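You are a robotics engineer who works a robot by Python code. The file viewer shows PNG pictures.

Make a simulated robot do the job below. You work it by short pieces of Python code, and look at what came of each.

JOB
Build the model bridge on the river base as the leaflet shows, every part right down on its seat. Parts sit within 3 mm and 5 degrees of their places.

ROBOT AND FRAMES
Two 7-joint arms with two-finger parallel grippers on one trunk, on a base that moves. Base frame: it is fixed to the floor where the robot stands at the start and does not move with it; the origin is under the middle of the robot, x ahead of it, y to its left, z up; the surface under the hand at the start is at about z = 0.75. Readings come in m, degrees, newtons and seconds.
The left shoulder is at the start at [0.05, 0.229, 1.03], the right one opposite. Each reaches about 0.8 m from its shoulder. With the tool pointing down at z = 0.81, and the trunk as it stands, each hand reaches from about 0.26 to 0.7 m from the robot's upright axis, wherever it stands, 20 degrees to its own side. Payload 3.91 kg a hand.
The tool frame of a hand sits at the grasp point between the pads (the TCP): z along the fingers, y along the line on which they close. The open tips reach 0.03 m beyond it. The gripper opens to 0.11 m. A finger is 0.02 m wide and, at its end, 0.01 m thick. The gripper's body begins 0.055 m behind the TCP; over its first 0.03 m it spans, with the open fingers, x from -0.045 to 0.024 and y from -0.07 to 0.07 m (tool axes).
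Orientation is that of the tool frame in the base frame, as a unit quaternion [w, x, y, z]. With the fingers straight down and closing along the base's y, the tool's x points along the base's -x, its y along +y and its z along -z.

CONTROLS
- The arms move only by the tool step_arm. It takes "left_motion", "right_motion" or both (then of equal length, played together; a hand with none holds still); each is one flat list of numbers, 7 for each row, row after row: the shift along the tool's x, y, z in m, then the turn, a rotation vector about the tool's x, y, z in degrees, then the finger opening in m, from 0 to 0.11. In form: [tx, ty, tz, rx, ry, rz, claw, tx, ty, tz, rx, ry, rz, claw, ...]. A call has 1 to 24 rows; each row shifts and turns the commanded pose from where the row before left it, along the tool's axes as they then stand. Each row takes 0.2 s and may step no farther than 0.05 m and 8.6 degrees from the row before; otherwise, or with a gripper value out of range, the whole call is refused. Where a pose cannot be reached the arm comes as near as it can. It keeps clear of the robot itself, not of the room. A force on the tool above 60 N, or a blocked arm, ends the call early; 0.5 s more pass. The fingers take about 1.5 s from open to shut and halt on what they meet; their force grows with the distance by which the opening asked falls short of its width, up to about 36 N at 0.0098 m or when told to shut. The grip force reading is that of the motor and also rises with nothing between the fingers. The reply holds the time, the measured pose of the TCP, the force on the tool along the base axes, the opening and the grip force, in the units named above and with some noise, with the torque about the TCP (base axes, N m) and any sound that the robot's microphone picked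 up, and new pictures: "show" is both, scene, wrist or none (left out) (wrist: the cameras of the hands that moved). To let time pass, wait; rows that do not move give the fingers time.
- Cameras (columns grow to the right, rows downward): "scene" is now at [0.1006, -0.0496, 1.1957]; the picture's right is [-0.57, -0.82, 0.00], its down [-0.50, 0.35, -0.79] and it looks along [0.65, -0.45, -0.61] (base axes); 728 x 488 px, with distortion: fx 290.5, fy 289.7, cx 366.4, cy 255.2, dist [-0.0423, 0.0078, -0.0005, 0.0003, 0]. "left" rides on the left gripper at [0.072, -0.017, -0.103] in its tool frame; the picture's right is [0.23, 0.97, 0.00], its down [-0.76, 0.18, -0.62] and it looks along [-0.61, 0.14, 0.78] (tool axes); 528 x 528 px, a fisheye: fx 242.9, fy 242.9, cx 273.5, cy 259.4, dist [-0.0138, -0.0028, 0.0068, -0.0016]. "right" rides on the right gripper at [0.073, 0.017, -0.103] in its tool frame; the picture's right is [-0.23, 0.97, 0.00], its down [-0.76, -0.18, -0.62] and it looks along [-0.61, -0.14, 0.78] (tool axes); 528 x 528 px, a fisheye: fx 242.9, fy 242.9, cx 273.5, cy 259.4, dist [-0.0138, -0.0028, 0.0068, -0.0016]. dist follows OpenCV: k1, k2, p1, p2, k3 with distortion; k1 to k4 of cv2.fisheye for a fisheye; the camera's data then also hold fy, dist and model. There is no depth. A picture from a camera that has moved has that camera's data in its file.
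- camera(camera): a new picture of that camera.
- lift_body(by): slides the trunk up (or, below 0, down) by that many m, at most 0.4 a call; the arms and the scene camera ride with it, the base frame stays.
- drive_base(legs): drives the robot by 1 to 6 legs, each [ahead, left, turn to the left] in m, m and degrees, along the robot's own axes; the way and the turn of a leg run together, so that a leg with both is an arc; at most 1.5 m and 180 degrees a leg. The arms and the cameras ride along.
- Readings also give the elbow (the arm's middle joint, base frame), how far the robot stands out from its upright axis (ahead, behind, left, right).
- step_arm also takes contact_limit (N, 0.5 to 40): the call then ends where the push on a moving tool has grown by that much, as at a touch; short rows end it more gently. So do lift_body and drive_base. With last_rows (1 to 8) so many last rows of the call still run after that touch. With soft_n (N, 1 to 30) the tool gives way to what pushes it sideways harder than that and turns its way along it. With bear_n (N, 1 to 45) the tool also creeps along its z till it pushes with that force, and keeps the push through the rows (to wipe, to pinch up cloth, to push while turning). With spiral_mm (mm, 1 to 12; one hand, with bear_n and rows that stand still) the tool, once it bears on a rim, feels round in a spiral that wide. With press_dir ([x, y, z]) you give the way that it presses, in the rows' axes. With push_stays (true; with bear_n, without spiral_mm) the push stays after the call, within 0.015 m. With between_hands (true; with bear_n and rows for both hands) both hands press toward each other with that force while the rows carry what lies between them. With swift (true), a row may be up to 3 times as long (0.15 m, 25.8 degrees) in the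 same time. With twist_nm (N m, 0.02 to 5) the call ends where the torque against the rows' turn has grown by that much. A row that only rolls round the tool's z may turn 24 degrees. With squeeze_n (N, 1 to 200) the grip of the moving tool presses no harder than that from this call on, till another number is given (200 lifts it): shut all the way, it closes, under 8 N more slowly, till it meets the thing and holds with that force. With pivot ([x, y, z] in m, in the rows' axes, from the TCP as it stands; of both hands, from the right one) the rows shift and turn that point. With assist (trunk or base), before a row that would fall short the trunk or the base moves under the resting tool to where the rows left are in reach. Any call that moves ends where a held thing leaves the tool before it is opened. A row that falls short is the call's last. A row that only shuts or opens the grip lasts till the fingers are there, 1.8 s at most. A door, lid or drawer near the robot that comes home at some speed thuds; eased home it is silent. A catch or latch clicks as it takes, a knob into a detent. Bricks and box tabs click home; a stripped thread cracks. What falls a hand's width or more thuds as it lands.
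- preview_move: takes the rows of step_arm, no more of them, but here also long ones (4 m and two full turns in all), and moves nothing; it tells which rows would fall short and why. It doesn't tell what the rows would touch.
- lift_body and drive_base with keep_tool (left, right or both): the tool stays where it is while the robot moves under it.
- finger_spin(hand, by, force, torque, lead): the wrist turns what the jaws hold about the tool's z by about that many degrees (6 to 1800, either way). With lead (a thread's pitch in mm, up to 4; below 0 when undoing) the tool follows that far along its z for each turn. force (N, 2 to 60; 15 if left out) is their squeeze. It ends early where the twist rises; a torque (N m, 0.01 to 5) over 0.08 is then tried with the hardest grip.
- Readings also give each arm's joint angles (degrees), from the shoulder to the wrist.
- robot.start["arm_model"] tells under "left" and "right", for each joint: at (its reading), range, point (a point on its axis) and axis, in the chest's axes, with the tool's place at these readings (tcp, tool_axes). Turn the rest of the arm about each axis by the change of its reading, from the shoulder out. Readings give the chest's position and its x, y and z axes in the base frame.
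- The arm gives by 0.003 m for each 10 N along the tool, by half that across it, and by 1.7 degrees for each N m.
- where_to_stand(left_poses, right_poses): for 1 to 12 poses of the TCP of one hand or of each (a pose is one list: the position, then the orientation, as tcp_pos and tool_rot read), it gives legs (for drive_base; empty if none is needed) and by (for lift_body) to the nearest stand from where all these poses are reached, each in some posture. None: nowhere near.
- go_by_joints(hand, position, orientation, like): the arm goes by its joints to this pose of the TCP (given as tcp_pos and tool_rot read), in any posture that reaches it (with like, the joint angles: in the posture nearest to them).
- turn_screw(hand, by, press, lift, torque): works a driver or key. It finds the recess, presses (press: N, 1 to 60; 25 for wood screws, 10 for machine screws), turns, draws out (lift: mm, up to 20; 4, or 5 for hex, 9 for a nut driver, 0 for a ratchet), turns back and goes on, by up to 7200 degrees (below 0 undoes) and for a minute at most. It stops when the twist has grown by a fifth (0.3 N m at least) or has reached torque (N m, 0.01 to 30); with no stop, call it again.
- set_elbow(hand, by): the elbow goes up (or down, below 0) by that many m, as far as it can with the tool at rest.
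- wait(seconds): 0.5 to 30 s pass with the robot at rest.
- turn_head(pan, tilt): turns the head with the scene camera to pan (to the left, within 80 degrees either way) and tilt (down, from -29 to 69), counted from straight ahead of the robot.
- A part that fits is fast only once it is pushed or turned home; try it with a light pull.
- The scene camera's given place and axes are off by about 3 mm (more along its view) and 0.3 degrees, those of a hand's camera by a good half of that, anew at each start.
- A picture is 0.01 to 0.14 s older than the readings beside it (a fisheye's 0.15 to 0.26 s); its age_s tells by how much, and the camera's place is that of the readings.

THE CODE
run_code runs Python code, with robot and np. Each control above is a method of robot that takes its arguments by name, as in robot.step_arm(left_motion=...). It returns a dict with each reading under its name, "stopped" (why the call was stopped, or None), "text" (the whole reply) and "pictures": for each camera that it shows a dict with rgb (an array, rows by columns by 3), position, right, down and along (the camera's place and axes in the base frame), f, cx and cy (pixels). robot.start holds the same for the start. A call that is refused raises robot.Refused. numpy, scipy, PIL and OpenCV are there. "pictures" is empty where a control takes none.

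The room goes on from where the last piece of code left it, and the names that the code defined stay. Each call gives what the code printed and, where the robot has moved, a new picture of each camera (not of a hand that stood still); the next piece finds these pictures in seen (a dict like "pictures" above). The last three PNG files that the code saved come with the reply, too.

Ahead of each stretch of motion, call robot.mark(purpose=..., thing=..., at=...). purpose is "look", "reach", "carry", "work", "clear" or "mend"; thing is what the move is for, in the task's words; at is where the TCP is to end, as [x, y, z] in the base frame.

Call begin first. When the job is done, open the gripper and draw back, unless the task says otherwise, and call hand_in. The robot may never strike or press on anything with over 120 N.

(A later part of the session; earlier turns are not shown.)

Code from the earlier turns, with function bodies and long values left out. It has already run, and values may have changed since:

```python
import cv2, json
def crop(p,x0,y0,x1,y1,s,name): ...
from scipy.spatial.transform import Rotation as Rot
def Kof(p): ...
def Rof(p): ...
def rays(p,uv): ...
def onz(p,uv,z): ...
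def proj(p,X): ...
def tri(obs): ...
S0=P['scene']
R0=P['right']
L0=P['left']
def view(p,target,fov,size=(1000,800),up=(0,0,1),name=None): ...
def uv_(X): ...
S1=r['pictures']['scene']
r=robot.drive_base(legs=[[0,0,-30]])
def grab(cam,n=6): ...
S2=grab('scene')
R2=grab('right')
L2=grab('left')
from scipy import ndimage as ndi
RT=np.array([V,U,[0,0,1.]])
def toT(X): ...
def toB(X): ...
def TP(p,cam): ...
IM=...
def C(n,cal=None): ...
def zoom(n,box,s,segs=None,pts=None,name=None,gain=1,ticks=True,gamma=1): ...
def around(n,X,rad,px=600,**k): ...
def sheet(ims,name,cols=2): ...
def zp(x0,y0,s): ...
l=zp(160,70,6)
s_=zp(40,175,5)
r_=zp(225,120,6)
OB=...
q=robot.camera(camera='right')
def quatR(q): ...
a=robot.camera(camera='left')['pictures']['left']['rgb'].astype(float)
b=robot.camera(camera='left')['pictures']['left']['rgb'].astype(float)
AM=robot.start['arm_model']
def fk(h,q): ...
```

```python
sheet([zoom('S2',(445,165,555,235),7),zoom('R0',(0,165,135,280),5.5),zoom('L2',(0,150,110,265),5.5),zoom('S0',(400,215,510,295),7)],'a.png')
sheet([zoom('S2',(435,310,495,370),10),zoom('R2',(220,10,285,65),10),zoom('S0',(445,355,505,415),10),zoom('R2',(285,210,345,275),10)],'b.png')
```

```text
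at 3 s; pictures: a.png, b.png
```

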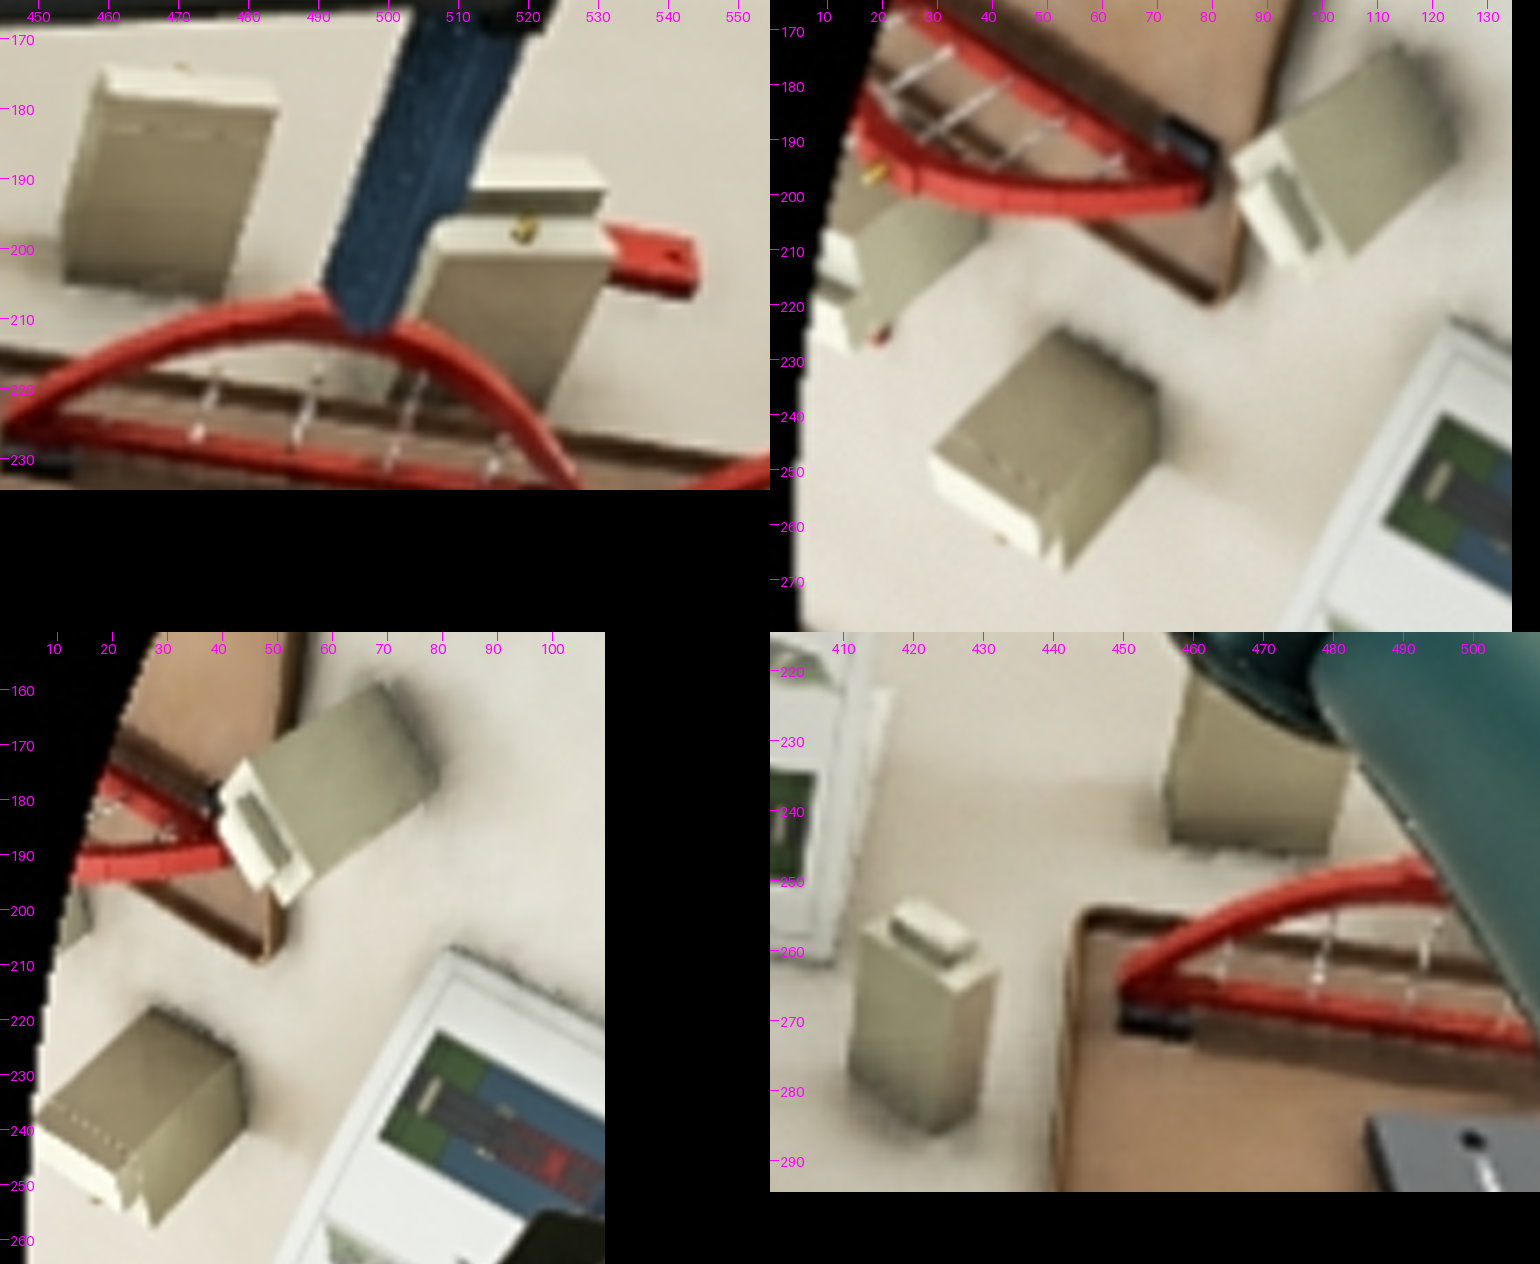

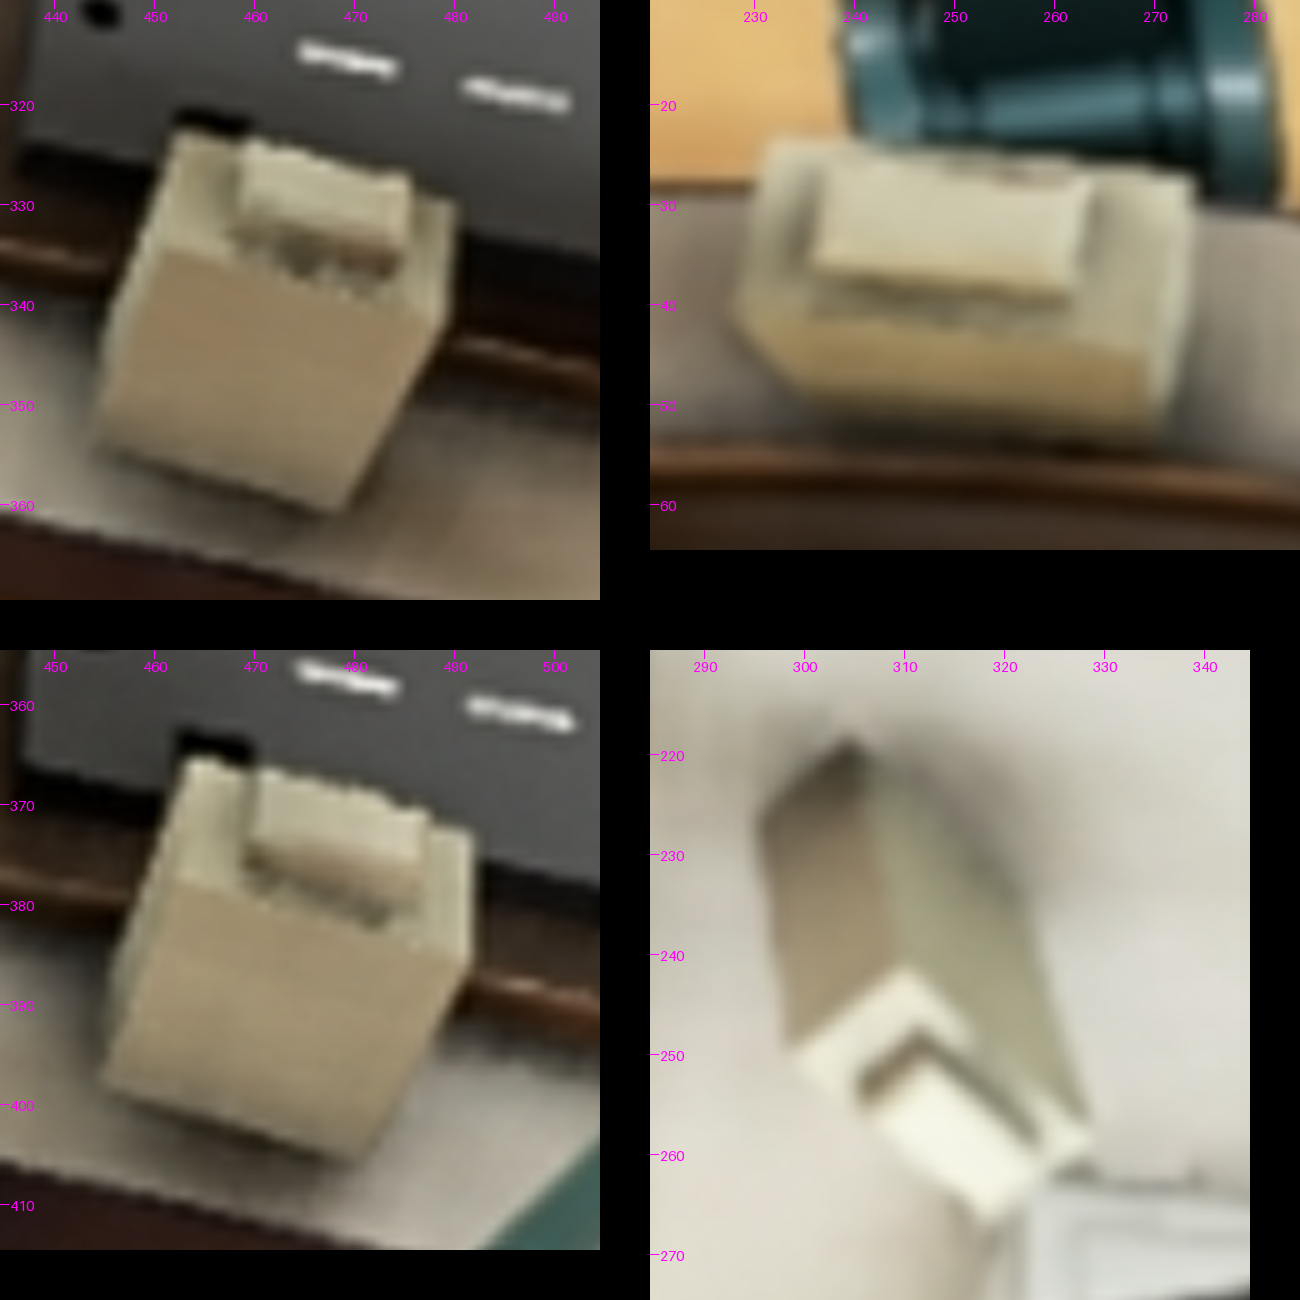

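```python
PR={};PRI={}
def par(n,v,s):
    PR[n]=float(v);PRI[n]=(float(v),s)
def rect(x0,x1,y0,y1,z): 
    c=[(x0,y0,z),(x1,y0,z),(x1,y1,z),(x0,y1,z)];return [(c[i],c[(i+1)%4]) for i in range(4)]
def verts(x0,x1,y0,y1,z0,z1): return [((x,y,z0),(x,y,z1)) for x in (x0,x1) for y in (y0,y1)]
def circ(x,y,z,r,n=12):
    a=np.arange(n+1)*2*np.pi/n;r=r/np.cos(np.pi/n)**.67;c=[(x+r*np.cos(t),y+r*np.sin(t),z) for t in a];return [(c[i],c[i+1]) for i in range(n)]
def m_base(g):
    L,W,hb,hr,yb,yr,hm,wr=[g['B_'+k] for k in 'L W hb hr yb yr hm wr'.split()]
    E=[];S=[(-W,W,-L,L,0,hr)]
    for s in (-1,1):
        E+=[((-W,s*yb,hb),(W,s*yb,hb)),((W,s*yb,hb),(W,s*L,hb))]
        E+=rect(-wr,wr,s*yr,s*L,hm)
        pw,p0=g['B_pw'],g['B_p0']
        E+=[((-pw,s*p0,hb),(pw,s*p0,hb)),((-pw,s*p0,hb),(-pw,s*yr,hb)),((pw,s*p0,hb),(pw,s*yr,hb))]
        E+=rect(-g['B_sl'],g['B_sl'],s*g['B_sy']-g['B_sw'],s*g['B_sy']+g['B_sw'],hr)
        yc=(yr+L)/2;E+=[((x,s*(yc-.006),hm),(x,s*(yc+.006),hm)) for x in (-g['B_lw'],g['B_lw'])]
        S+=[(-W,W,*sorted((s*yb,s*L)),0,hb),(-wr,wr,*sorted((s*yr,s*L)),0,hm)]
        for k in range(6):
            w=wr+(W-.008-wr)*(k+1)/6; S+=[(-w,w,*sorted((s*yr,s*L)),0,hm-(hm-hb)*(k+.6)/6)]
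    E+=[((W,-yb,hr),(W,yb,hr))]
    return E,S
def m_abut(g):
    x,y,h,t,H=[g['A_'+k] for k in 'x y h t H'.split()]
    E=rect(-x,x,y-t,y,H)+[((-x,-y,h),(x,-y,h))]+[((s*x,-y,h),(s*x,y-t,h)) for s in (-1,1)]
    E+=[((s*x,-y,0),(s*x,-y,h)) for s in (-1,1)]+[((s*x,y,0),(s*x,y,H)) for s in (-1,1)]+[((s*x,y-t,h),(s*x,y-t,H)) for s in (-1,1)]
    E+=[((-x,y-t,h),(x,y-t,h))]
    return E,[(-x,x,-y,y,0,h),(-x,x,y-t,y,0,H)]
def m_pier(g):
    x,y,h,a,b,H=[g['P_'+k] for k in 'x y h a b H'.split()]
    return rect(-x,x,-y,y,h)+verts(-x,x,-y,y,0,h)+rect(-a,a,-b,b,H),[(-x,x,-y,y,0,h),(-a,a,-b,b,0,H)]
def m_cap(g):
    x,y,h,a,b=[g['C_'+k] for k in 'x y h a b'.split()]
    return rect(-x,x,-y,y,h)+verts(-x,x,-y,y,0,h)+rect(-a,a,-b,b,h),[(-x,x,-y,y,0,h)]+[(-.003,.003,s*g['C_p']-.003,s*g['C_p']+.003,0,h+.008) for s in (-1,1)]
def m_short(g):
    x,y,h,p,r=g['D_x'],g['D_ys'],g['D_h'],g['D_ps'],g['D_r']
    return rect(-x,x,-y,y,h)+circ(0,p,h,r)+circ(0,-p,h,r),[(-x,x,-y,y,0,h)]
def m_long(g):
    x,y,h,p,r=g['D_x'],g['D_yl'],g['D_h'],g['D_pl'],g['D_r']
    E=rect(-x,x,-y,y,h)+circ(0,p,h,r)+circ(0,-p,h,r)
    for a in (-1,1):
        for b in (-1,1): E+=rect(a*g['D_qx']-g['D_qa'],a*g['D_qx']+g['D_qa'],b*g['D_qy']-g['D_qb'],b*g['D_qy']+g['D_qb'],h)
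    return E,[(-x,x,-y,y,0,h)]
KIND={'base':(m_base,'B_'),'abut':(m_abut,'A_'),'pier':(m_pier,'P_'),'cap':(m_cap,'C_'),'short':(m_short,'D_'),'long':(m_long,'D_')}
par('zt',0.76,0.02);par('ztray',0.003,0.003)
for k,v in dict(L=.285,W=.09,hb=.024,hr=.014,yb=.175,yr=.25,hm=.095,wr=.029,pw=.03,p0=.21,sl=.021,sy=.111,sw=.01,lw=.0012).items(): par('B_'+k,v,.01)
for k,v in dict(x=.029,y=.019,h=.066,t=.014,H=.078).items(): par('A_'+k,v,.01)
for k,v in dict(x=.02,y=.009,h=.06,a=.012,b=.004,H=.07).items(): par('P_'+k,v,.01)
for k,v in dict(x=.04,y=.017,h=.012,a=.012,b=.005,p=.01).items(): par('C_'+k,v,.01)
for k,v in dict(x=.029,ys=.06,yl=.11,h=.01,ps=.05,pl=.1,r=.0035,qx=.02,qy=.078,qa=.005,qb=.006).items(): par('D_'+k,v,.01)
OBJ={}
def obj(n,kind,x,y,yaw,z=0.,on='zt',hand=None,sz=1e-5,tilt=1e-5,sxy=.03):
    OBJ[n]=dict(kind=kind,on=on,hand=hand)
    par(n+'.x',x,sxy);par(n+'.y',y,sxy);par(n+'.z',z,sz);par(n+'.yaw',np.radians(yaw),.3);par(n+'.rx',0,tilt);par(n+'.ry',0,tilt)
def opose(n,g=None):
    g=g or PR;o=OBJ[n];z=g[n+'.z']+sum(g[k] for k in (o['on'] or '').split())
    c,s=np.cos(g[n+'.yaw']),np.sin(g[n+'.yaw'])
    a,b=g[n+'.rx'],g[n+'.ry']
    R=np.array([[c,-s,0],[s,c,0],[0,0,1.]])@np.array([[1,0,0],[0,np.cos(a),-np.sin(a)],[0,np.sin(a),np.cos(a)]])@np.array([[np.cos(b),0,np.sin(b)],[0,1,0],[-np.sin(b),0,np.cos(b)]])
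    return np.array([g[n+'.x'],g[n+'.y'],z]),R
for c,(a,b) in dict(scene=(.003,.3),left=(.0018,.18),right=(.0018,.18)).items():
    for i in range(6): par(f'{c}{i}',0,(a*(1.5 if i==2 else 1)) if i<3 else np.radians(b))
# hand frame "H": the tool frame turned so that z is up and x ahead when the tool points down (H = tool*diag(-1,1,-1))
FL=np.diag([-1.,1,-1])
def orth(M): u,s,vt=np.linalg.svd(M);return u@vt
MOUNT={'left':(FL@np.array([.0724,-.0167,-.1032]),FL@orth(np.array([[.2270,.9739,0],[-.7610,.1774,-.6240],[-.6077,.1417,.7814]]).T)),
       'right':(FL@np.array([.0732,.0174,-.1029]),FL@orth(np.array([[-.2278,.9737,0],[-.7613,-.1781,-.6234],[-.607,-.142,.7819]]).T))}
def addim(n,p,cam,rd):
    q=TP(p,cam) if 'cam' not in p else p
    q['hands']={h:(toT(rd[h+'_tcp_pos']),RT@quatR(rd[h+'_tool_rot'])@FL,rd[h+'_width'],toT(rd[h+'_elbow'])) for h in ('left','right')}
    q['f32']=q['rgb'].astype(np.float32);q['R']=Rof(q);IM[n]=q
    for i in range(6): par(f'{n}~{i}',0,.0005 if i<3 else np.radians(.06))
def campose(n,g=None,held=False):
    g=g or PR;p=IM[n];c=p['cam'];e=np.array([g[f'{c}{i}'] for i in range(6)])
    if held: o,R=MOUNT[c]
    else:
        o,R=p['position'],p['R'];w=np.array([g[f'{n}~{i}'] for i in range(6)])
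        o=o+w[:3];R=cv2.Rodrigues(w[3:])[0]@R
    return o+R@e[:3],R@cv2.Rodrigues(e[3:])[0]
def handpose(n,g=None):
    o,R=campose(n,g);om,Rm=campose(n,g,True);Rh=R@Rm.T;return o-Rh@om,Rh
def C(n,held=False):
    p=IM[n];o,R=campose(n,None,held);q=dict(p);q['position']=o;q['right'],q['down'],q['along']=R.T;return q
def pj(p,c):
    k=p['dist']
    if p['model']=='fisheye':
        r=np.hypot(c[:,0],c[:,1]); th=np.arctan2(r,c[:,2]);t2=th*th
        s=th*(1+t2*(k[0]+t2*(k[1]+t2*(k[2]+t2*k[3]))))/np.maximum(r,1e-12)
        return np.c_[p['cx']+p['f']*c[:,0]*s,p['cy']+p['fy']*c[:,1]*s]
    x=c[:,0]/c[:,2]; y=c[:,1]/c[:,2]; r2=x*x+y*y;gq=1+k[0]*r2+k[1]*r2**2+k[4]*r2**3
    return np.c_[p['cx']+p['f']*(x*gq+2*k[2]*x*y+k[3]*(r2+2*x*x)),p['cy']+p['fy']*(y*gq+k[2]*(r2+2*y*y)+2*k[3]*x*y)]
def wpose(im,n,g=None):
    t,R=opose(n,g);h=OBJ[n]['hand']
    if h:
        th,Rh=handpose(im,g) if IM[im]['cam']==h else IM[im]['hands'][h][:2]
        t=th+Rh@t;R=Rh@R
    return t,R
def wedges(im,n,g=None):
    g=g or PR;E=np.array(KIND[OBJ[n]['kind']][0](g)[0],float);t,R=wpose(im,n,g);return E@R.T+t
def hit(o,X,t,R,boxes,eps=.0004):
    ol=(o-t)@R;d=(X-t)@R-ol;n=np.linalg.norm(d,axis=1);d=np.where(np.abs(d)<1e-9,1e-9,d);out=np.zeros(len(X),bool)
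    for b in boxes:
        lo=np.array(b[0::2])+eps/2;hi=np.array(b[1::2])-eps/2;a=(lo-ol)/d;c=(hi-ol)/d
        t0=np.minimum(a,c).max(1);t1=np.maximum(a,c).min(1);out|=(t0<t1)&(t1>0)&(t0<1-eps/n)
    return out
BODY={'left':np.array([(0,330),(70,300),(82,268),(98,252),(112,260),(260,290),(420,304),(450,312),(452,352),(528,400),(528,528),(0,528)]),
      'right':np.array([(0,400),(105,345),(112,315),(126,297),(280,281),(428,250),(446,252),(456,305),(528,330),(528,528),(0,528)])}
SC={}
def visible(im,X):
    p=IM[im];o,R=campose(im);c=(X-o)@R;uv=pj(p,c);H,W=p['rgb'].shape[:2]
    ok=(uv[:,0]>5)&(uv[:,0]<W-5)&(uv[:,1]>5)&(uv[:,1]<H-5)
    if p['cam']=='scene': ok&=c[:,2]>.3*np.linalg.norm(c,axis=1)
    else:
        ok&=np.hypot(uv[:,0]-p['cx'],uv[:,1]-p['cy'])<260
        m=np.zeros((528,528),np.uint8);cv2.fillPoly(m,[BODY[p['cam']].astype(np.int32)],1);ii=np.clip(uv.round().astype(int),0,527);ok&=m[ii[:,1],ii[:,0]]==0
    for n in SC[im]:
        t,Rr=wpose(im,n);ok&=~hit(o,X,t,Rr,KIND[OBJ[n]['kind']][0](PR)[1])
    for h,(t,Rh,w,el) in p['hands'].items():
        m=.002 if h==p['cam'] else .005
        if h==p['cam']: t,Rh=handpose(im)
        bx=[]
        for s in (-1,1): bx+=[(-.01-m,.01+m,*sorted((s*(w/2-m/2),s*(w/2+.01+m))),-.03-m,.0),(-.01-m,.01+m,*sorted((s*(w/2-m/2),s*(w/2+.018+m))),-.005,.06)]
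        if h!=p['cam']: bx+=[(-.03,.05,-.085,.085,.05,.24),(-.095,0,-.04,.04,.08,.15)]
        ok&=~hit(o,X,t,Rh,bx)
        if p['cam']=='scene':
            wr=t+Rh@np.array([0,0,.19]);d=X-o;d/=np.linalg.norm(d,axis=1)[:,None]
            for f in np.linspace(0,1,10):
                cc=wr+(el-wr)*f-o;ok&=np.linalg.norm(cc-(d@cc)[:,None]*d,axis=1)>.05
    return ok
def samples(im,n,step=2.):
    E=wedges(im,n);o,R=campose(im);p=IM[im];I=[];T=[]
    a=pj(p,(E[:,0]-o)@R);b=pj(p,(E[:,1]-o)@R);Ln=np.minimum(np.linalg.norm(a-b,axis=1),600);l3=np.linalg.norm(E[:,0]-E[:,1],axis=1)
    for i,l in enumerate(Ln):
        if l3[i]<.003:
            if l>.8: I.append(i);T.append(.5)
        elif l>4:
            k=min(40,max(1,int((l-4)/step)));ts=(2+(np.arange(k)+.5)*(l-4)/k)/l;I+=[i]*k;T+=list(ts)
    I=np.array(I,int);T=np.array(T)
    if len(I)==0: return I,T,np.zeros((0,2)),np.zeros((0,2))
    X=E[I,0]+T[:,None]*(E[I,1]-E[I,0]);ok=visible(im,X);I,T,X=I[ok],T[ok],X[ok]
    uv=pj(p,(X-o)@R);tg=pj(p,(X+1e-3*(E[I,1]-E[I,0])-o)@R)-uv;tg/=np.linalg.norm(tg,axis=1)[:,None]+1e-12
    return I,T,uv,tg
OBS={}
def measure(im,n,w=3.,thr=5.):
    I,T,uv,tg=samples(im,n)
    if len(I)==0: OBS.pop((im,n),None);return 0
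    nr=np.c_[-tg[:,1],tg[:,0]];ss=np.arange(-w-.75,w+.76,.25);pr=0
    for a in (-.7,0,.7):
        G=(uv[:,None]+ss[None,:,None]*nr[:,None]+a*tg[:,None]).astype(np.float32)
        pr=pr+np.stack([ndi.map_coordinates(IM[im].setdefault('sp%d'%c,None) if IM[im].get('sp%d'%c) is not None else IM[im].__setitem__('sp%d'%c,ndi.spline_filter(ndi.gaussian_filter(IM[im]['f32'][...,c],.5),3)) or IM[im]['sp%d'%c],[G[...,1],G[...,0]],order=3,prefilter=False) for c in range(3)],-1)/3
    gr=np.linalg.norm(pr[:,4:]-pr[:,:-4],axis=2)/np.sqrt(3);s2=ss[2:-2]
    pk=(gr[:,1:-1]>=gr[:,:-2])&(gr[:,1:-1]>=gr[:,2:]);sc=np.where(pk,np.sqrt(gr[:,1:-1])*np.exp(-.5*(s2[1:-1]/w)**2),0)
    j=sc.argmax(1)+1;k=np.arange(len(j));a,b,c=gr[k,j-1],gr[k,j],gr[k,j+1]
    d=s2[j]+.25*.5*(a-c)/np.minimum(a-2*b+c,-1e-9);ok=(sc.max(1)>0)&(b>thr)
    OBS[(im,n)]=dict(I=I[ok],T=T[ok],uv=(uv+d[:,None]*nr)[ok],nr=nr[ok],w=np.clip(b[ok]/25,.3,1))
    return ok.sum()
PTS=[]   # (image, object, function(g)->local point, uv, sigma px)
def resid(key,g):
    im,n=key;ob=OBS[key];E=wedges(im,n,g);o,R=campose(im,g);I=ob['I']
    X=E[I,0]+ob['T'][:,None]*(E[I,1]-E[I,0]);return ((pj(IM[im],(X-o)@R)-ob['uv'])*ob['nr']).sum(1)
def presid(pt,g):
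    im,n,f,uv,s=pt;t,Rr=wpose(im,n,g);o,R=campose(im,g);return pj(IM[im],((t+Rr@np.array(f(g))-o)@R)[None])[0]-uv
def deps(im,n):
    pre=KIND[OBJ[n]['kind']][1]
    return [k for k in PR if k.startswith(pre) or k.startswith(n+'.') or k.startswith(im+'~') or k in (OBJ[n]['on'] or '').split()]+[f"{IM[im]['cam']}{i}" for i in range(6)]
EXTRA=[]  # (names, function(g)->residuals already weighted)
COV={}
def solve(keys=None,free=None,it=3,c=.5,pts=True):
    keys=[k for k in (keys if keys is not None else OBS) if k in OBS and len(OBS[k]['I'])]
    blocks=[(deps(*k),(lambda g,k=k:resid(k,g)),k) for k in keys]
    if pts: blocks+=[(deps(p[0],p[1]),(lambda g,p=p:presid(p,g)/p[4]),None) for p in PTS]
    blocks+=[(a,f,'x') for a,f in EXTRA]
    names=sorted({n for d,_,_ in blocks for n in d if PRI[n][1]>2e-5 and (free is None or free(n))});ix={n:i for i,n in enumerate(names)}
    blocks=[([n for n in dict.fromkeys(d) if n in ix],f,k) for d,f,k in blocks];blocks=[b for b in blocks if b[0]]
    for _ in range(it):
        Hh=np.diag([1/PRI[n][1]**2 for n in names]);b=np.array([(PR[n]-PRI[n][0])/PRI[n][1]**2 for n in names])
        for d,f,k in blocks:
            r0=np.atleast_1d(f(PR));J=np.zeros((len(r0),len(d)));g=dict(PR)
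            for j,n in enumerate(d): g[n]+=1e-5;J[:,j]=(f(g)-r0)/1e-5;g[n]=PR[n]
            if k is None: w=1/(1+(r0/3)**2)
            elif k=='x': w=np.ones(len(r0))
            else:
                ob=OBS[k];cnt=np.bincount(ob['I'])[ob['I']];w=ob['w']/(1+(r0/c)**2)/(.3**2+cnt*.2**2)
            ii=[ix[n] for n in d];Hh[np.ix_(ii,ii)]+=J.T@(w[:,None]*J);b[ii]+=J.T@(w*r0)
        dx=-np.linalg.solve(Hh,b)
        for n,v in zip(names,dx): PR[n]+=v
    COV.update(zip(names,np.sqrt(np.diag(np.linalg.inv(Hh)))))
def show(pre):
    print('  '.join(f"{k}={np.degrees(v):.2f}({np.degrees(COV.get(k,0)):.2f})" if (k.split('.')[-1] in('yaw','rx','ry') or (k[:-1] in ('scene','left','right') and k[-1] in '345') or ('~' in k and k[-1] in '345')) else f"{k}={v*1000:.1f}({COV.get(k,0)*1000:.1f})" for k,v in PR.items() if k.startswith(pre) and PRI[k][1]>2e-5))
def fit(keys,ws=(4,2.5,1.5),free=None,allobs=False):
    for w in ws:
        for k in keys: measure(*k,w=w)
        solve(None if allobs else keys,free,it=2,c=max(.4,w/3))
    print({k:(len(OBS[k]['I']),round(float(np.median(np.abs(resid(k,PR)))),2)) for k in keys if k in OBS and len(OBS[k]['I'])})
def over(im,n,px=700,names=None,pad=8,dots=True,**kw):
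    E=wedges(im,n);uv=proj(C(im),E.reshape(-1,3));lo=np.maximum(uv.min(0)-pad,0);hi=np.minimum(uv.max(0)+pad,IM[im]['rgb'].shape[1::-1]);s=px/(hi-lo).max()
    pts=np.concatenate([samples(im,m,1.)[2] for m in (names or [n])]) if dots else None
    return zoom(im,(*lo,*hi),s,pts=pts,**kw)
for n,rd in (('S0',robot.start),('R0',robot.start),('L0',robot.start),('S2',r),('R2',r),('L2',r)): addim(n,IM[n],IM[n]['cam'],rd)
obj('base','base',0.464,0.533,2.0)
for n in ('S0','R0','L0','S2','R2','L2'): SC[n]=['base']
pt=lambda im,n,f,uv,s=.7:PTS.append((im,n,f,np.array(uv),s))
F={'rampNO':lambda g:(-g['B_wr'],-g['B_L'],g['B_hm']),'rampNI':lambda g:(-g['B_wr'],-g['B_yr'],g['B_hm']),'rampFI':lambda g:(g['B_wr'],-g['B_yr'],g['B_hm']),'rampFO':lambda g:(g['B_wr'],-g['B_L'],g['B_hm']),
'pockNI':lambda g:(-g['B_pw'],-g['B_p0'],g['B_hb']),'pockFI':lambda g:(g['B_pw'],-g['B_p0'],g['B_hb']),'bankNR':lambda g:(-g['B_W'],-g['B_yb'],g['B_hb']),'bankFR':lambda g:(g['B_W'],-g['B_yb'],g['B_hb']),
'slotNR':lambda g:(-g['B_sl'],-g['B_sy']-g['B_sw'],g['B_hr']),'slotNL':lambda g:(-g['B_sl'],-g['B_sy']+g['B_sw'],g['B_hr']),'slotFL':lambda g:(g['B_sl'],-g['B_sy']+g['B_sw'],g['B_hr']),'slotFR':lambda g:(g['B_sl'],-g['B_sy']-g['B_sw'],g['B_hr'])}
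for k,o in OB.items():
    for n,uv in o: pt(n,'base',F[k],uv)
for k,uv in dict(rampNO=(55,133),rampNI=(113,143),rampFI=(229,72),rampFO=(174,64),pockFI=(390,203),pockNI=(283,281),bankNR=(236,384),bankFR=(543,142),slotNR=(470,310),slotNL=(503,315),slotFL=(571,258),slotFR=(537,254)).items():
    pt('S2','base',(lambda g,f=F[k]:np.array(f(g))*[1,-1,1]),s_(*uv))
pt('S2','base',lambda g:(-g['B_W'],-g['B_L'],0),s_(1251,631))
solve([],it=5)
show(('B_','base','zt','scene','left','right'))
keys=[(n,'base') for n in ('S0','R0','L0','S2','R2','L2')]
fit(keys,(2.5,1.5,1.2));show(('B_','base','zt','scene','left','right'))
sheet([over('L2','base',900),over('S2','base',900),over('L0','base',700),over('R0','base',700)],'a.png')
```

```text
zt=753.0(4.1)  ztray=3.0(0.0)  B_L=275.4(2.8)  B_W=87.9(1.0)  B_hb=37.8(2.3)  B_hr=28.0(2.3)  B_yb=168.5(1.8)  B_yr=243.4(2.5)  B_hm=105.5(2.4)  B_wr=28.5(0.4)  B_pw=29.2(0.5)  B_p0=202.4(2.1)  B_sl=20.4(0.4)  B_sy=108.9(1.3)  B_sw=9.9(0.4)  B_lw=1.2(10.0)  scene0=0.9(2.1)  scene1=0.4(2.2)  scene2=-3.8(3.6)  scene3=0.23(0.20)  scene4=-0.31(0.20)  scene5=0.12(0.16)  left0=-0.7(1.4)  left1=-0.9(1.4)  left2=2.5(2.1)  left3=-0.01(0.16)  left4=-0.13(0.16)  left5=0.07(0.16)  right0=0.8(1.4)  right1=1.3(1.4)  right2=-1.1(2.1)  right3=-0.04(0.16)  right4=0.07(0.16)  right5=-0.05(0.17)  base.x=456.2(2.1)  base.y=526.0(3.6)  base.yaw=2.21(0.20)
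{('S0', 'base'): (238, 0.07), ('R0', 'base'): (190, 0.13), ('L0', 'base'): (123, 0.07), ('S2', 'base'): (250, 0.07), ('R2', 'base'): (108, 0.09), ('L2', 'base'): (340, 0.11)}
zt=752.4(3.2)  ztray=3.0(0.0)  B_L=275.9(1.3)  B_W=87.8(0.5)  B_hb=38.3(2.1)  B_hr=28.4(2.1)  B_yb=168.3(0.9)  B_yr=243.7(1.2)  B_hm=107.1(2.2)  B_wr=28.5(0.2)  B_pw=29.1(0.2)  B_p0=202.5(1.0)  B_sl=20.1(0.2)  B_sy=108.9(0.6)  B_sw=10.1(0.1)  B_lw=1.6(0.1)  scene0=1.2(1.3)  scene1=0.8(1.5)  scene2=-4.5(2.3)  scene3=0.23(0.12)  scene4=-0.30(0.15)  scene5=0.23(0.10)  left0=-0.5(1.1)  left1=-1.2(1.3)  left2=3.1(1.9)  left3=-0.09(0.10)  left4=-0.15(0.10)  left5=0.23(0.10)  right0=0.3(1.1)  right1=1.7(1.2)  right2=-2.1(1.8)  right3=-0.07(0.11)  right4=0.20(0.12)  right5=-0.17(0.11)  base.x=457.0(1.9)  base.y=526.6(2.2)  base.yaw=2.15(0.12)
at 3 s; pictures: a.png
```

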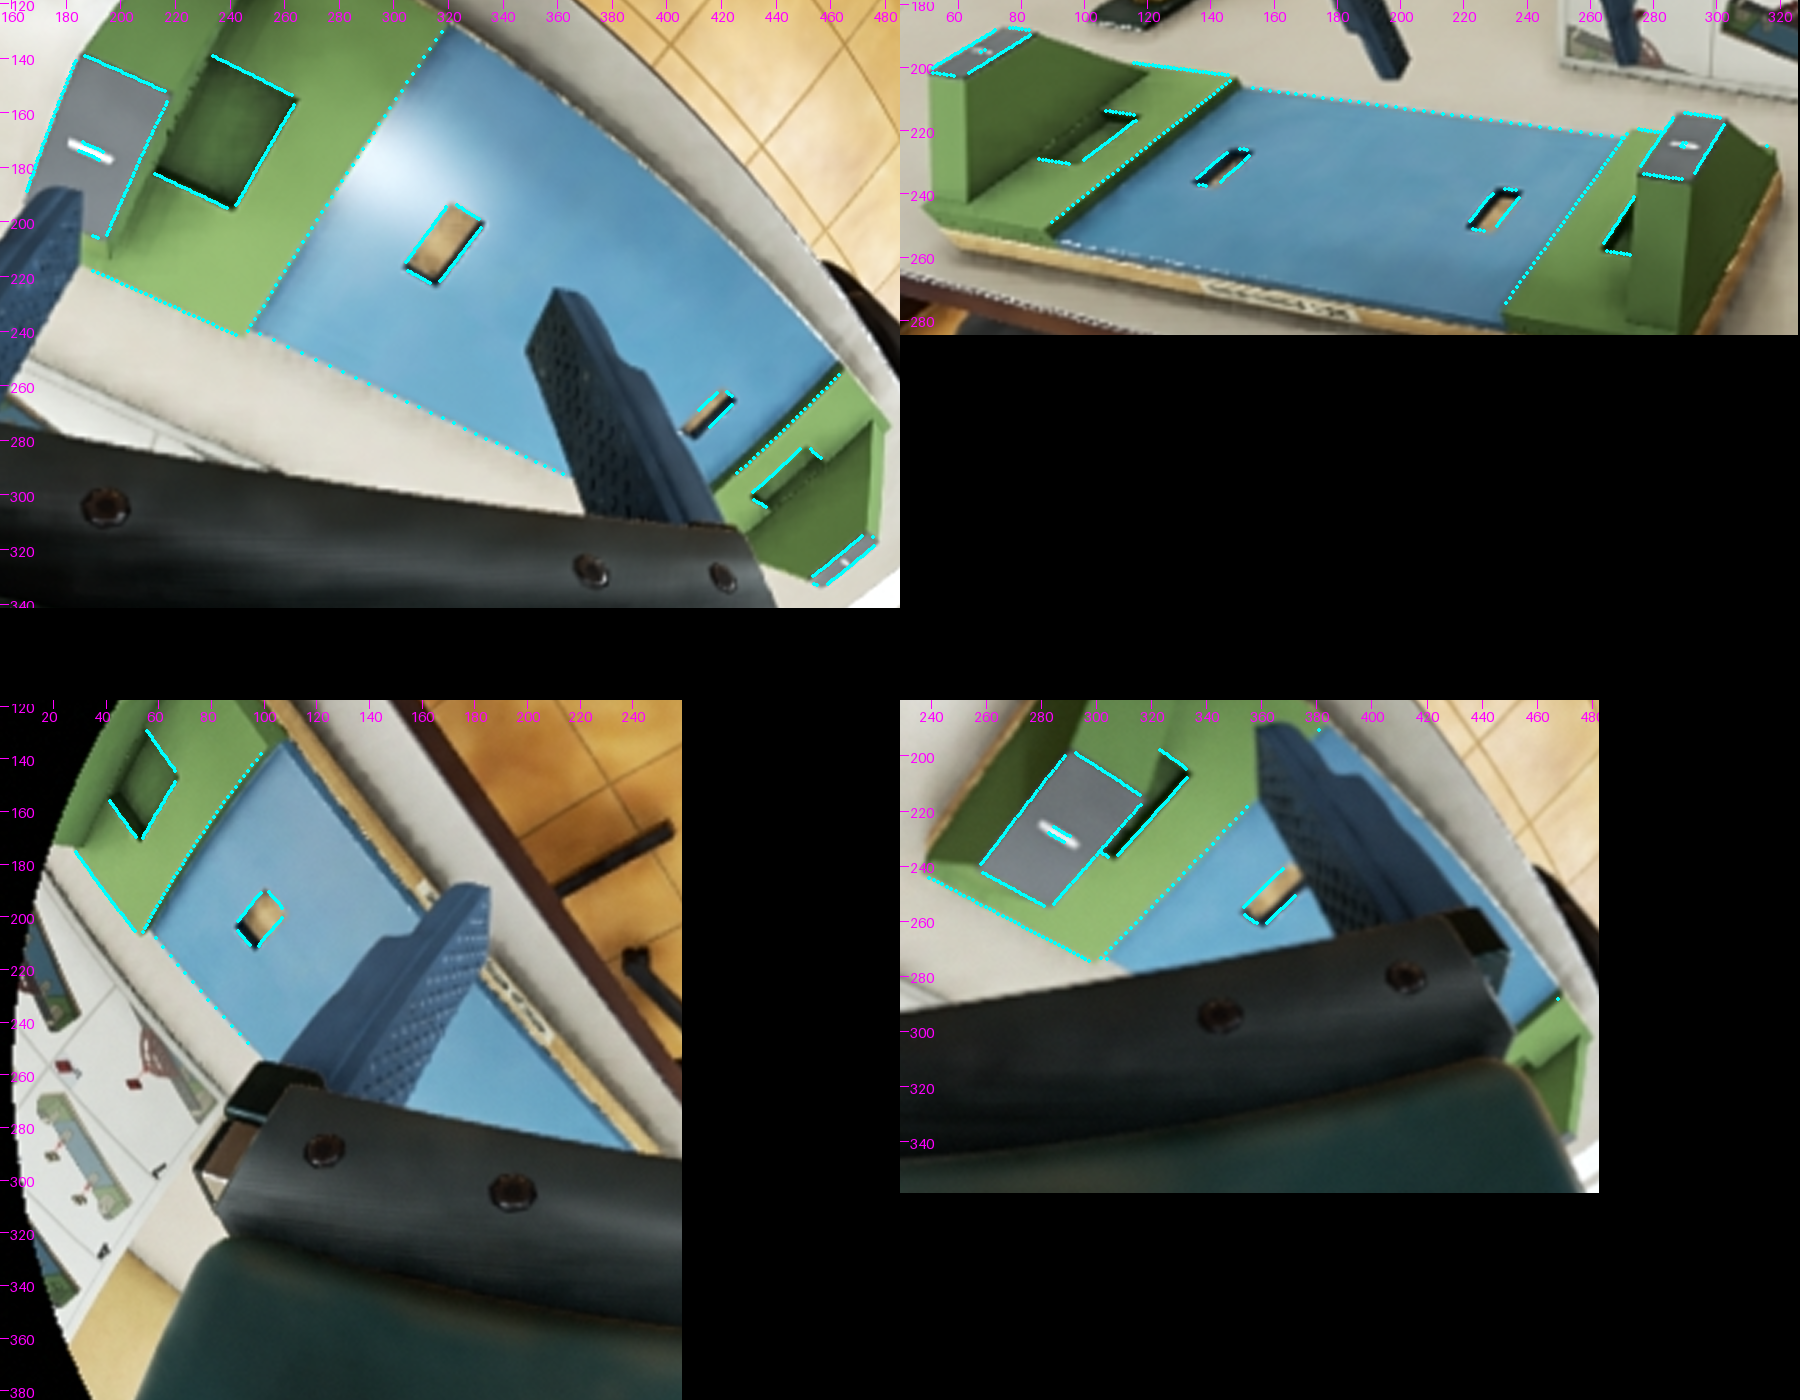

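```python
zt=PR['zt'];s2=C('S2')
a=zp(395,160,4.5)
print('long',onz(s2,[a(225,680),a(764,787)],zt+.014))
print('s1',onz(s2,[a(449,396),a(497,541)],zt+.014))
print('s2',onz(s2,[a(1118,718),a(1150,919)],zt+.014))
print('cap1',onz(s2,[a(906,494),a(1096,596),a(1069,642),a(874,536)],zt+.016))
print('cap2',onz(s2,[a(898,222),a(962,222),a(1033,305)],zt+.013))
print('arch feet',onz(s2,[a(248,328),a(566,380),a(667,397),a(1012,450)],zt+.003))
print('brace',onz(s2,[a(673,210),a(657,189)],zt+.004))
print('abA',onz(s2,[(453.2,205),(477.3,207)],zt), tri([(s2,(457.7,177.7)),(C('R0'),(48.6,264.5)),(C('L2'),(21.5,252.5))]),tri([(s2,(484.3,180.2)),(C('R0'),(29,246.5))]))
print('abB',tri([(s2,(505.5,200.3)),(C('R0'),(15,207.5))]),onz(s2,[(505.5,200.3),(532.5,201)],zt+.066))
for nm,o in dict(a=[('R2',(310,241.5)),('S0',(425,265.7)),('L2',(44.5,173))],b=[('R2',(328.5,257.5)),('S0',(412.5,257.2)),('L2',(56.3,193.5))],c=[('R2',(299,249.7)),('S0',(432,262.5))]).items(): print('p1',tri([(C(n),u) for n,u in o]))
print('p2',tri([(s2,(450.7,334.3)),(C('R2'),(274,27.3))]),tri([(s2,(479.5,341.5)),(C('R2'),(231.5,23.5))]),tri([(s2,(480,330)),(C('R2'),(228.5,40.5))]))
sheet([zoom('L2',(100,175,210,285),7,gamma=.6),zoom('L2',(335,215,445,345),6,gamma=.6),zoom('R2',(115,215,225,335),6.5,gamma=.6),zoom('R2',(335,175,455,305),6,gamma=.6)],'a.png')
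```

```text
long [[ 0.4147 -0.0291  0.7664]
 [ 0.4138 -0.2234  0.7664]]
s1 [[ 0.6024 -0.122   0.7664]
 [ 0.5136 -0.1369  0.7664]]
s2 [[ 0.4774 -0.3647  0.7664]
 [ 0.39   -0.343   0.7664]]
cap1 [[ 0.5836 -0.3164  0.7684]
 [ 0.5398 -0.378   0.7684]
 [ 0.511  -0.3577  0.7684]
 [ 0.5534 -0.2954  0.7684]]
cap2 [[ 0.8138 -0.3776  0.7654]
 [ 0.8232 -0.4137  0.7654]
 [ 0.7508 -0.426   0.7654]]
arch feet [[ 0.6435 -0.0284  0.7554]
 [ 0.6416 -0.1831  0.7554]
 [ 0.6408 -0.2302  0.7554]
 [ 0.642  -0.3859  0.7554]]
brace [[ 0.8083 -0.2606  0.7564]
 [ 0.8286 -0.2552  0.7564]]
abA [[ 0.7615 -0.0322  0.7524]
 [ 0.7678 -0.0929  0.7524]] (array([ 0.7706, -0.0283,  0.8294]), [0.0030374602356648063, 0.001623733084310063, 0.0014256717890318725]) (array([ 0.7699, -0.0903,  0.8266]), [0.0016657135759296539, 0.0016657135759298959])
abB (array([ 0.7044, -0.1357,  0.8194]), [0.001882953366806809, 0.0018829533668065915]) [[ 0.7097 -0.1371  0.8184]
 [ 0.7223 -0.1968  0.8184]]
p1 (array([0.5813, 0.039 , 0.8108]), [0.001154784429800405, 0.0014218188486986984, 0.0003975905252689616])
p1 (array([0.6047, 0.0688, 0.8104]), [0.0007418227728944033, 0.0006561447115271531, 0.00047270916778647116])
p1 (array([0.5964, 0.0267, 0.8101]), [0.00034779346650467153, 0.00034779346650464475])
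p2 (array([ 0.3424, -0.0343,  0.8111]), [7.500539724023149e-05, 7.500539724024062e-05]) (array([ 0.3401, -0.0745,  0.8114]), [0.00034888016783161436, 0.0003488801678316185]) (array([ 0.3594, -0.0754,  0.8115]), [0.00041074022779708473, 0.0004107402277971023])
at 3 s; pictures: a.png
```

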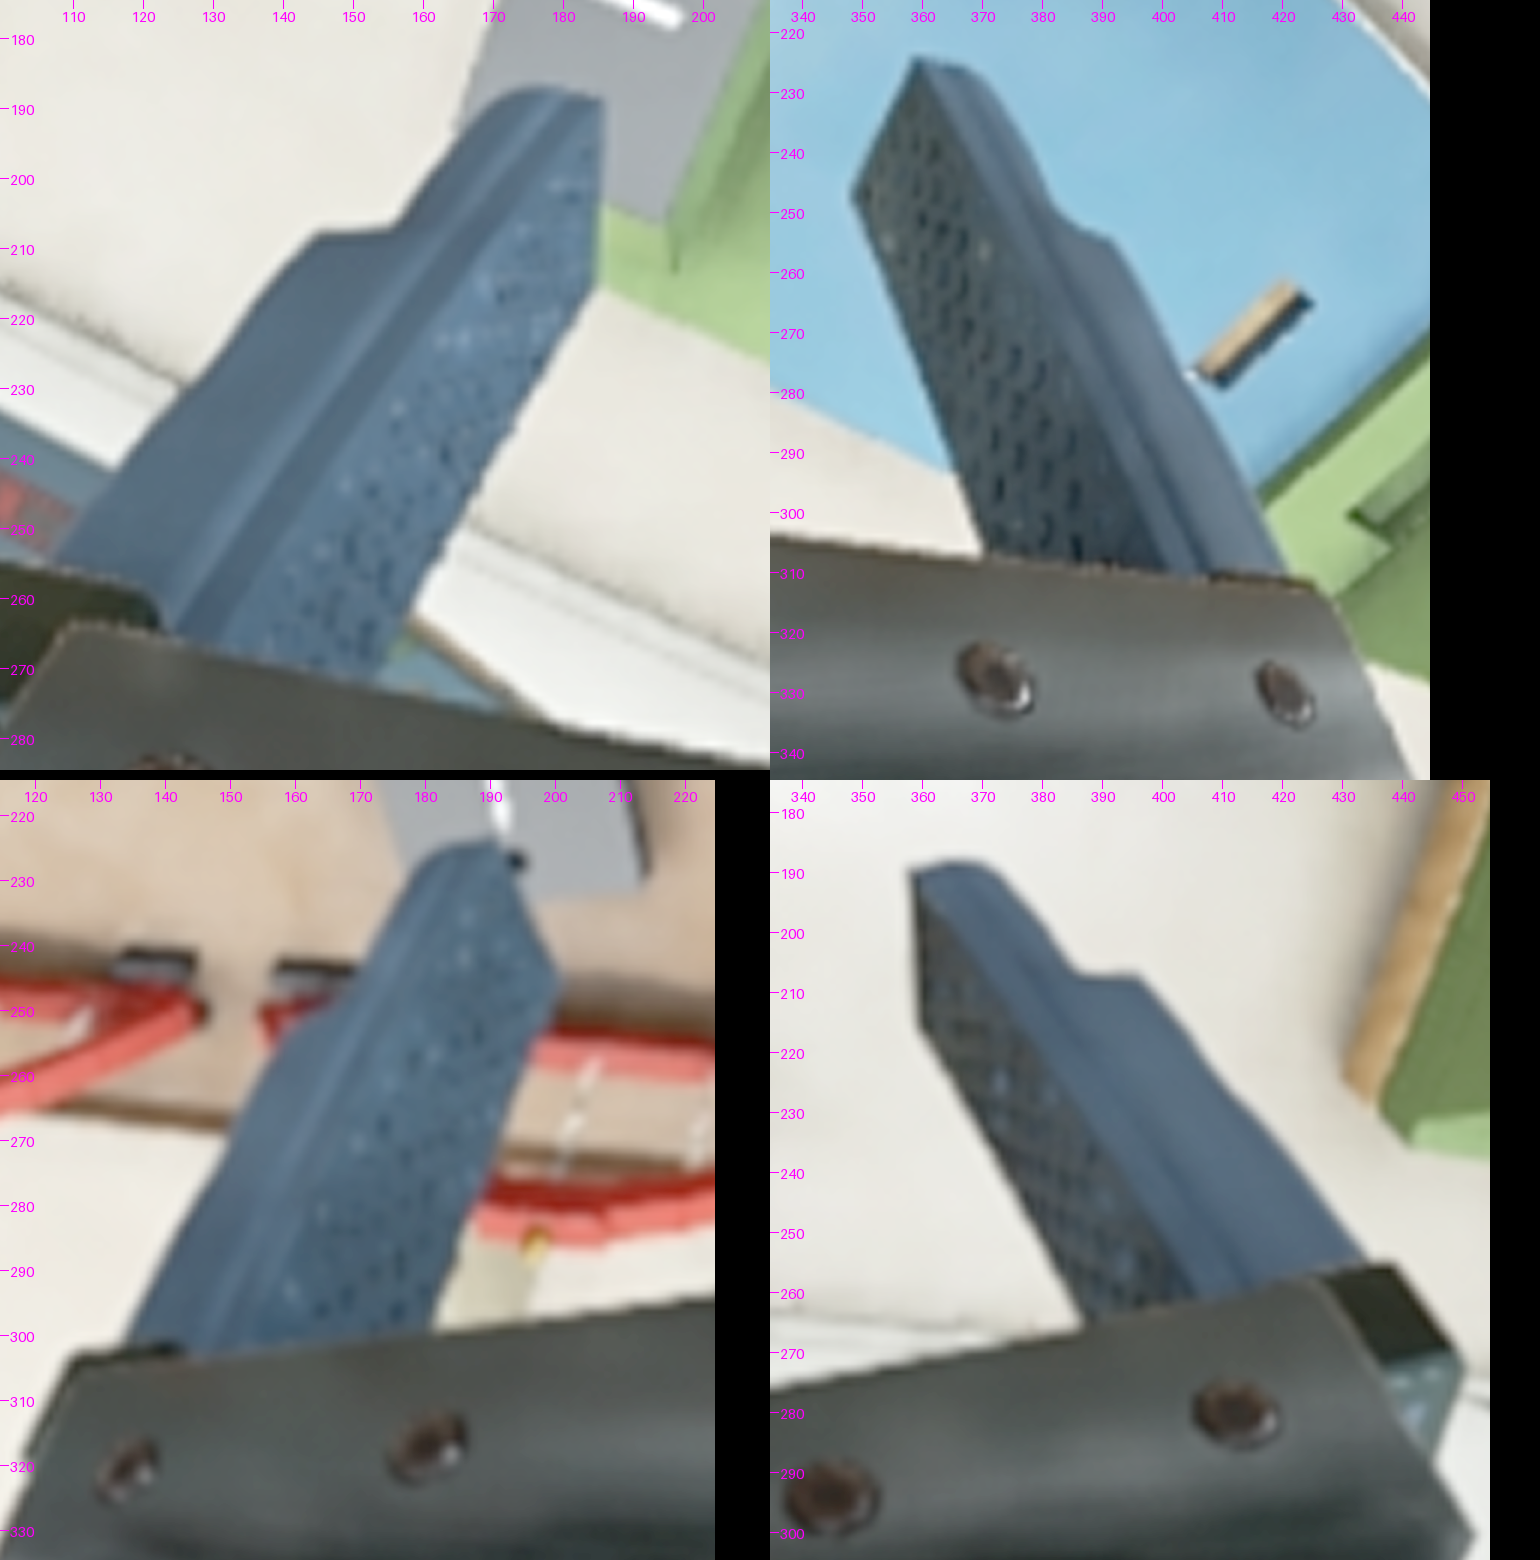

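```python
KIND['hand']=(lambda g:([((0,0,0),(0,0,0))],[]),'F_')
par('F_x',.01,.0005);par('F_o',0,.0005);par('F_z',.03,.0005);par('F_sx',-.022,.005);par('F_sz',.06,.01);par('F_s1',.026,.01);par('F_s2',.05,.01)
for h in ('left','right'):
    obj('H'+h,'hand',0,0,0,on=None,hand=h,sxy=1e-6);PRI['H'+h+'.yaw']=(0,1e-6)
for im,h,w,tips,scr in (('L2','left',.1097,[(185.7,188.8),(184.8,215),(359.2,224),(347.8,247.8)],[(123,289),(194.5,305),(372,328),(420.3,330)]),('R2','right',.11,[(191.3,223.6),(201.3,245.5),(357.5,189.5),(359.2,215.5)],[(134,321),(180.5,317),(345,294.3),(412,280.5)])):
    for (sx,sy),uv in zip(((-1,-1),(1,-1),(-1,1),(1,1)),tips): pt(im,'H'+h,(lambda g,sx=sx,sy=sy,w=w:(sx*g['F_x'],sy*(w/2+g['F_o']),-g['F_z'])),uv,.5)
    for (s,k),uv in zip(((-1,'F_s2'),(-1,'F_s1'),(1,'F_s1'),(1,'F_s2')),scr): pt(im,'H'+h,(lambda g,s=s,k=k:(g['F_sx'],s*g[k],g['F_sz'])),uv,1.)
PTS[:]=[p for p in PTS if p[1]!='base' or p is PTS[[i for i,q in enumerate(PTS) if q[1]=='base'][-1]]]
solve(it=4);show(('F_','scene','left','right','zt','base'))
print(np.array([presid(p,PR) for p in PTS]).round(1).tolist())
for k,v in dict(P_h=.0585,P_H=.068,P_x=.0195,P_y=.0095,D_pl=.097,D_yl=.107,D_ps=.0452,D_ys=.055,D_qy=.075,A_H=.077,A_h=.067,C_x=.037,C_y=.018).items(): par(k,v,.01)
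obj('long','long',.4143,-.1262,0,on='zt ztray');obj('s1','short',.558,-.1295,-80.5,on='zt ztray');obj('s2','short',.4337,-.354,76,on='zt ztray')
obj('cap1','cap',.547,-.337,55,on='zt ztray');obj('cap2','cap',.782,-.402,10)
obj('p1','pier',.6005,.0478,52);obj('p2','pier',.3505,-.055,88)
obj('abA','abut',.786,-.060,95);obj('abB','abut',.732,-.163,-79)
ALL=['base','long','s1','s2','cap1','cap2','p1','p2','abA','abB']
for n in SC: SC[n]=list(ALL)
sheet([over(i,o,380,ticks=False) for i,o in (('S2','long'),('R2','long'),('S2','s1'),('S2','s2'),('S2','cap1'),('S2','cap2'),('S2','p2'),('R2','p1'),('S2','abA'),('R0','abA'),('L2','abA'),('S2','abB'))],'a.png',4)
```

```text
zt=750.2(2.6)  ztray=3.0(0.0)  scene0=2.0(1.2)  scene1=0.8(1.3)  scene2=-5.5(2.2)  scene3=0.21(0.13)  scene4=-0.32(0.14)  scene5=0.22(0.08)  left0=0.7(0.3)  left1=-0.5(0.4)  left2=4.1(1.1)  left3=-0.17(0.09)  left4=-0.16(0.09)  left5=0.16(0.07)  right0=-1.0(0.3)  right1=2.2(0.4)  right2=-1.7(1.1)  right3=-0.08(0.10)  right4=0.15(0.09)  right5=-0.19(0.08)  base.x=458.7(0.8)  base.y=529.2(1.1)  base.yaw=2.17(0.09)  F_x=9.4(0.1)  F_o=-0.1(0.4)  F_z=30.0(0.5)  F_sx=-22.8(0.7)  F_sz=62.2(0.9)  F_s1=24.6(0.4)  F_s2=44.8(0.7)
[[0.2, -0.9], [0.2, 0.1], [-0.1, 1.1], [-0.2, 0.2], [0.2, -0.6], [-0.1, -0.3], [0.0, -0.4], [0.5, -0.1], [0.3, 0.3], [-0.5, -0.3], [-0.1, 0.1], [0.0, -0.3], [-0.3, -0.2], [0.6, 0.3], [0.4, 0.5], [-0.1, 0.1], [-0.0, -0.1]]
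at 3 s; pictures: a.png
```

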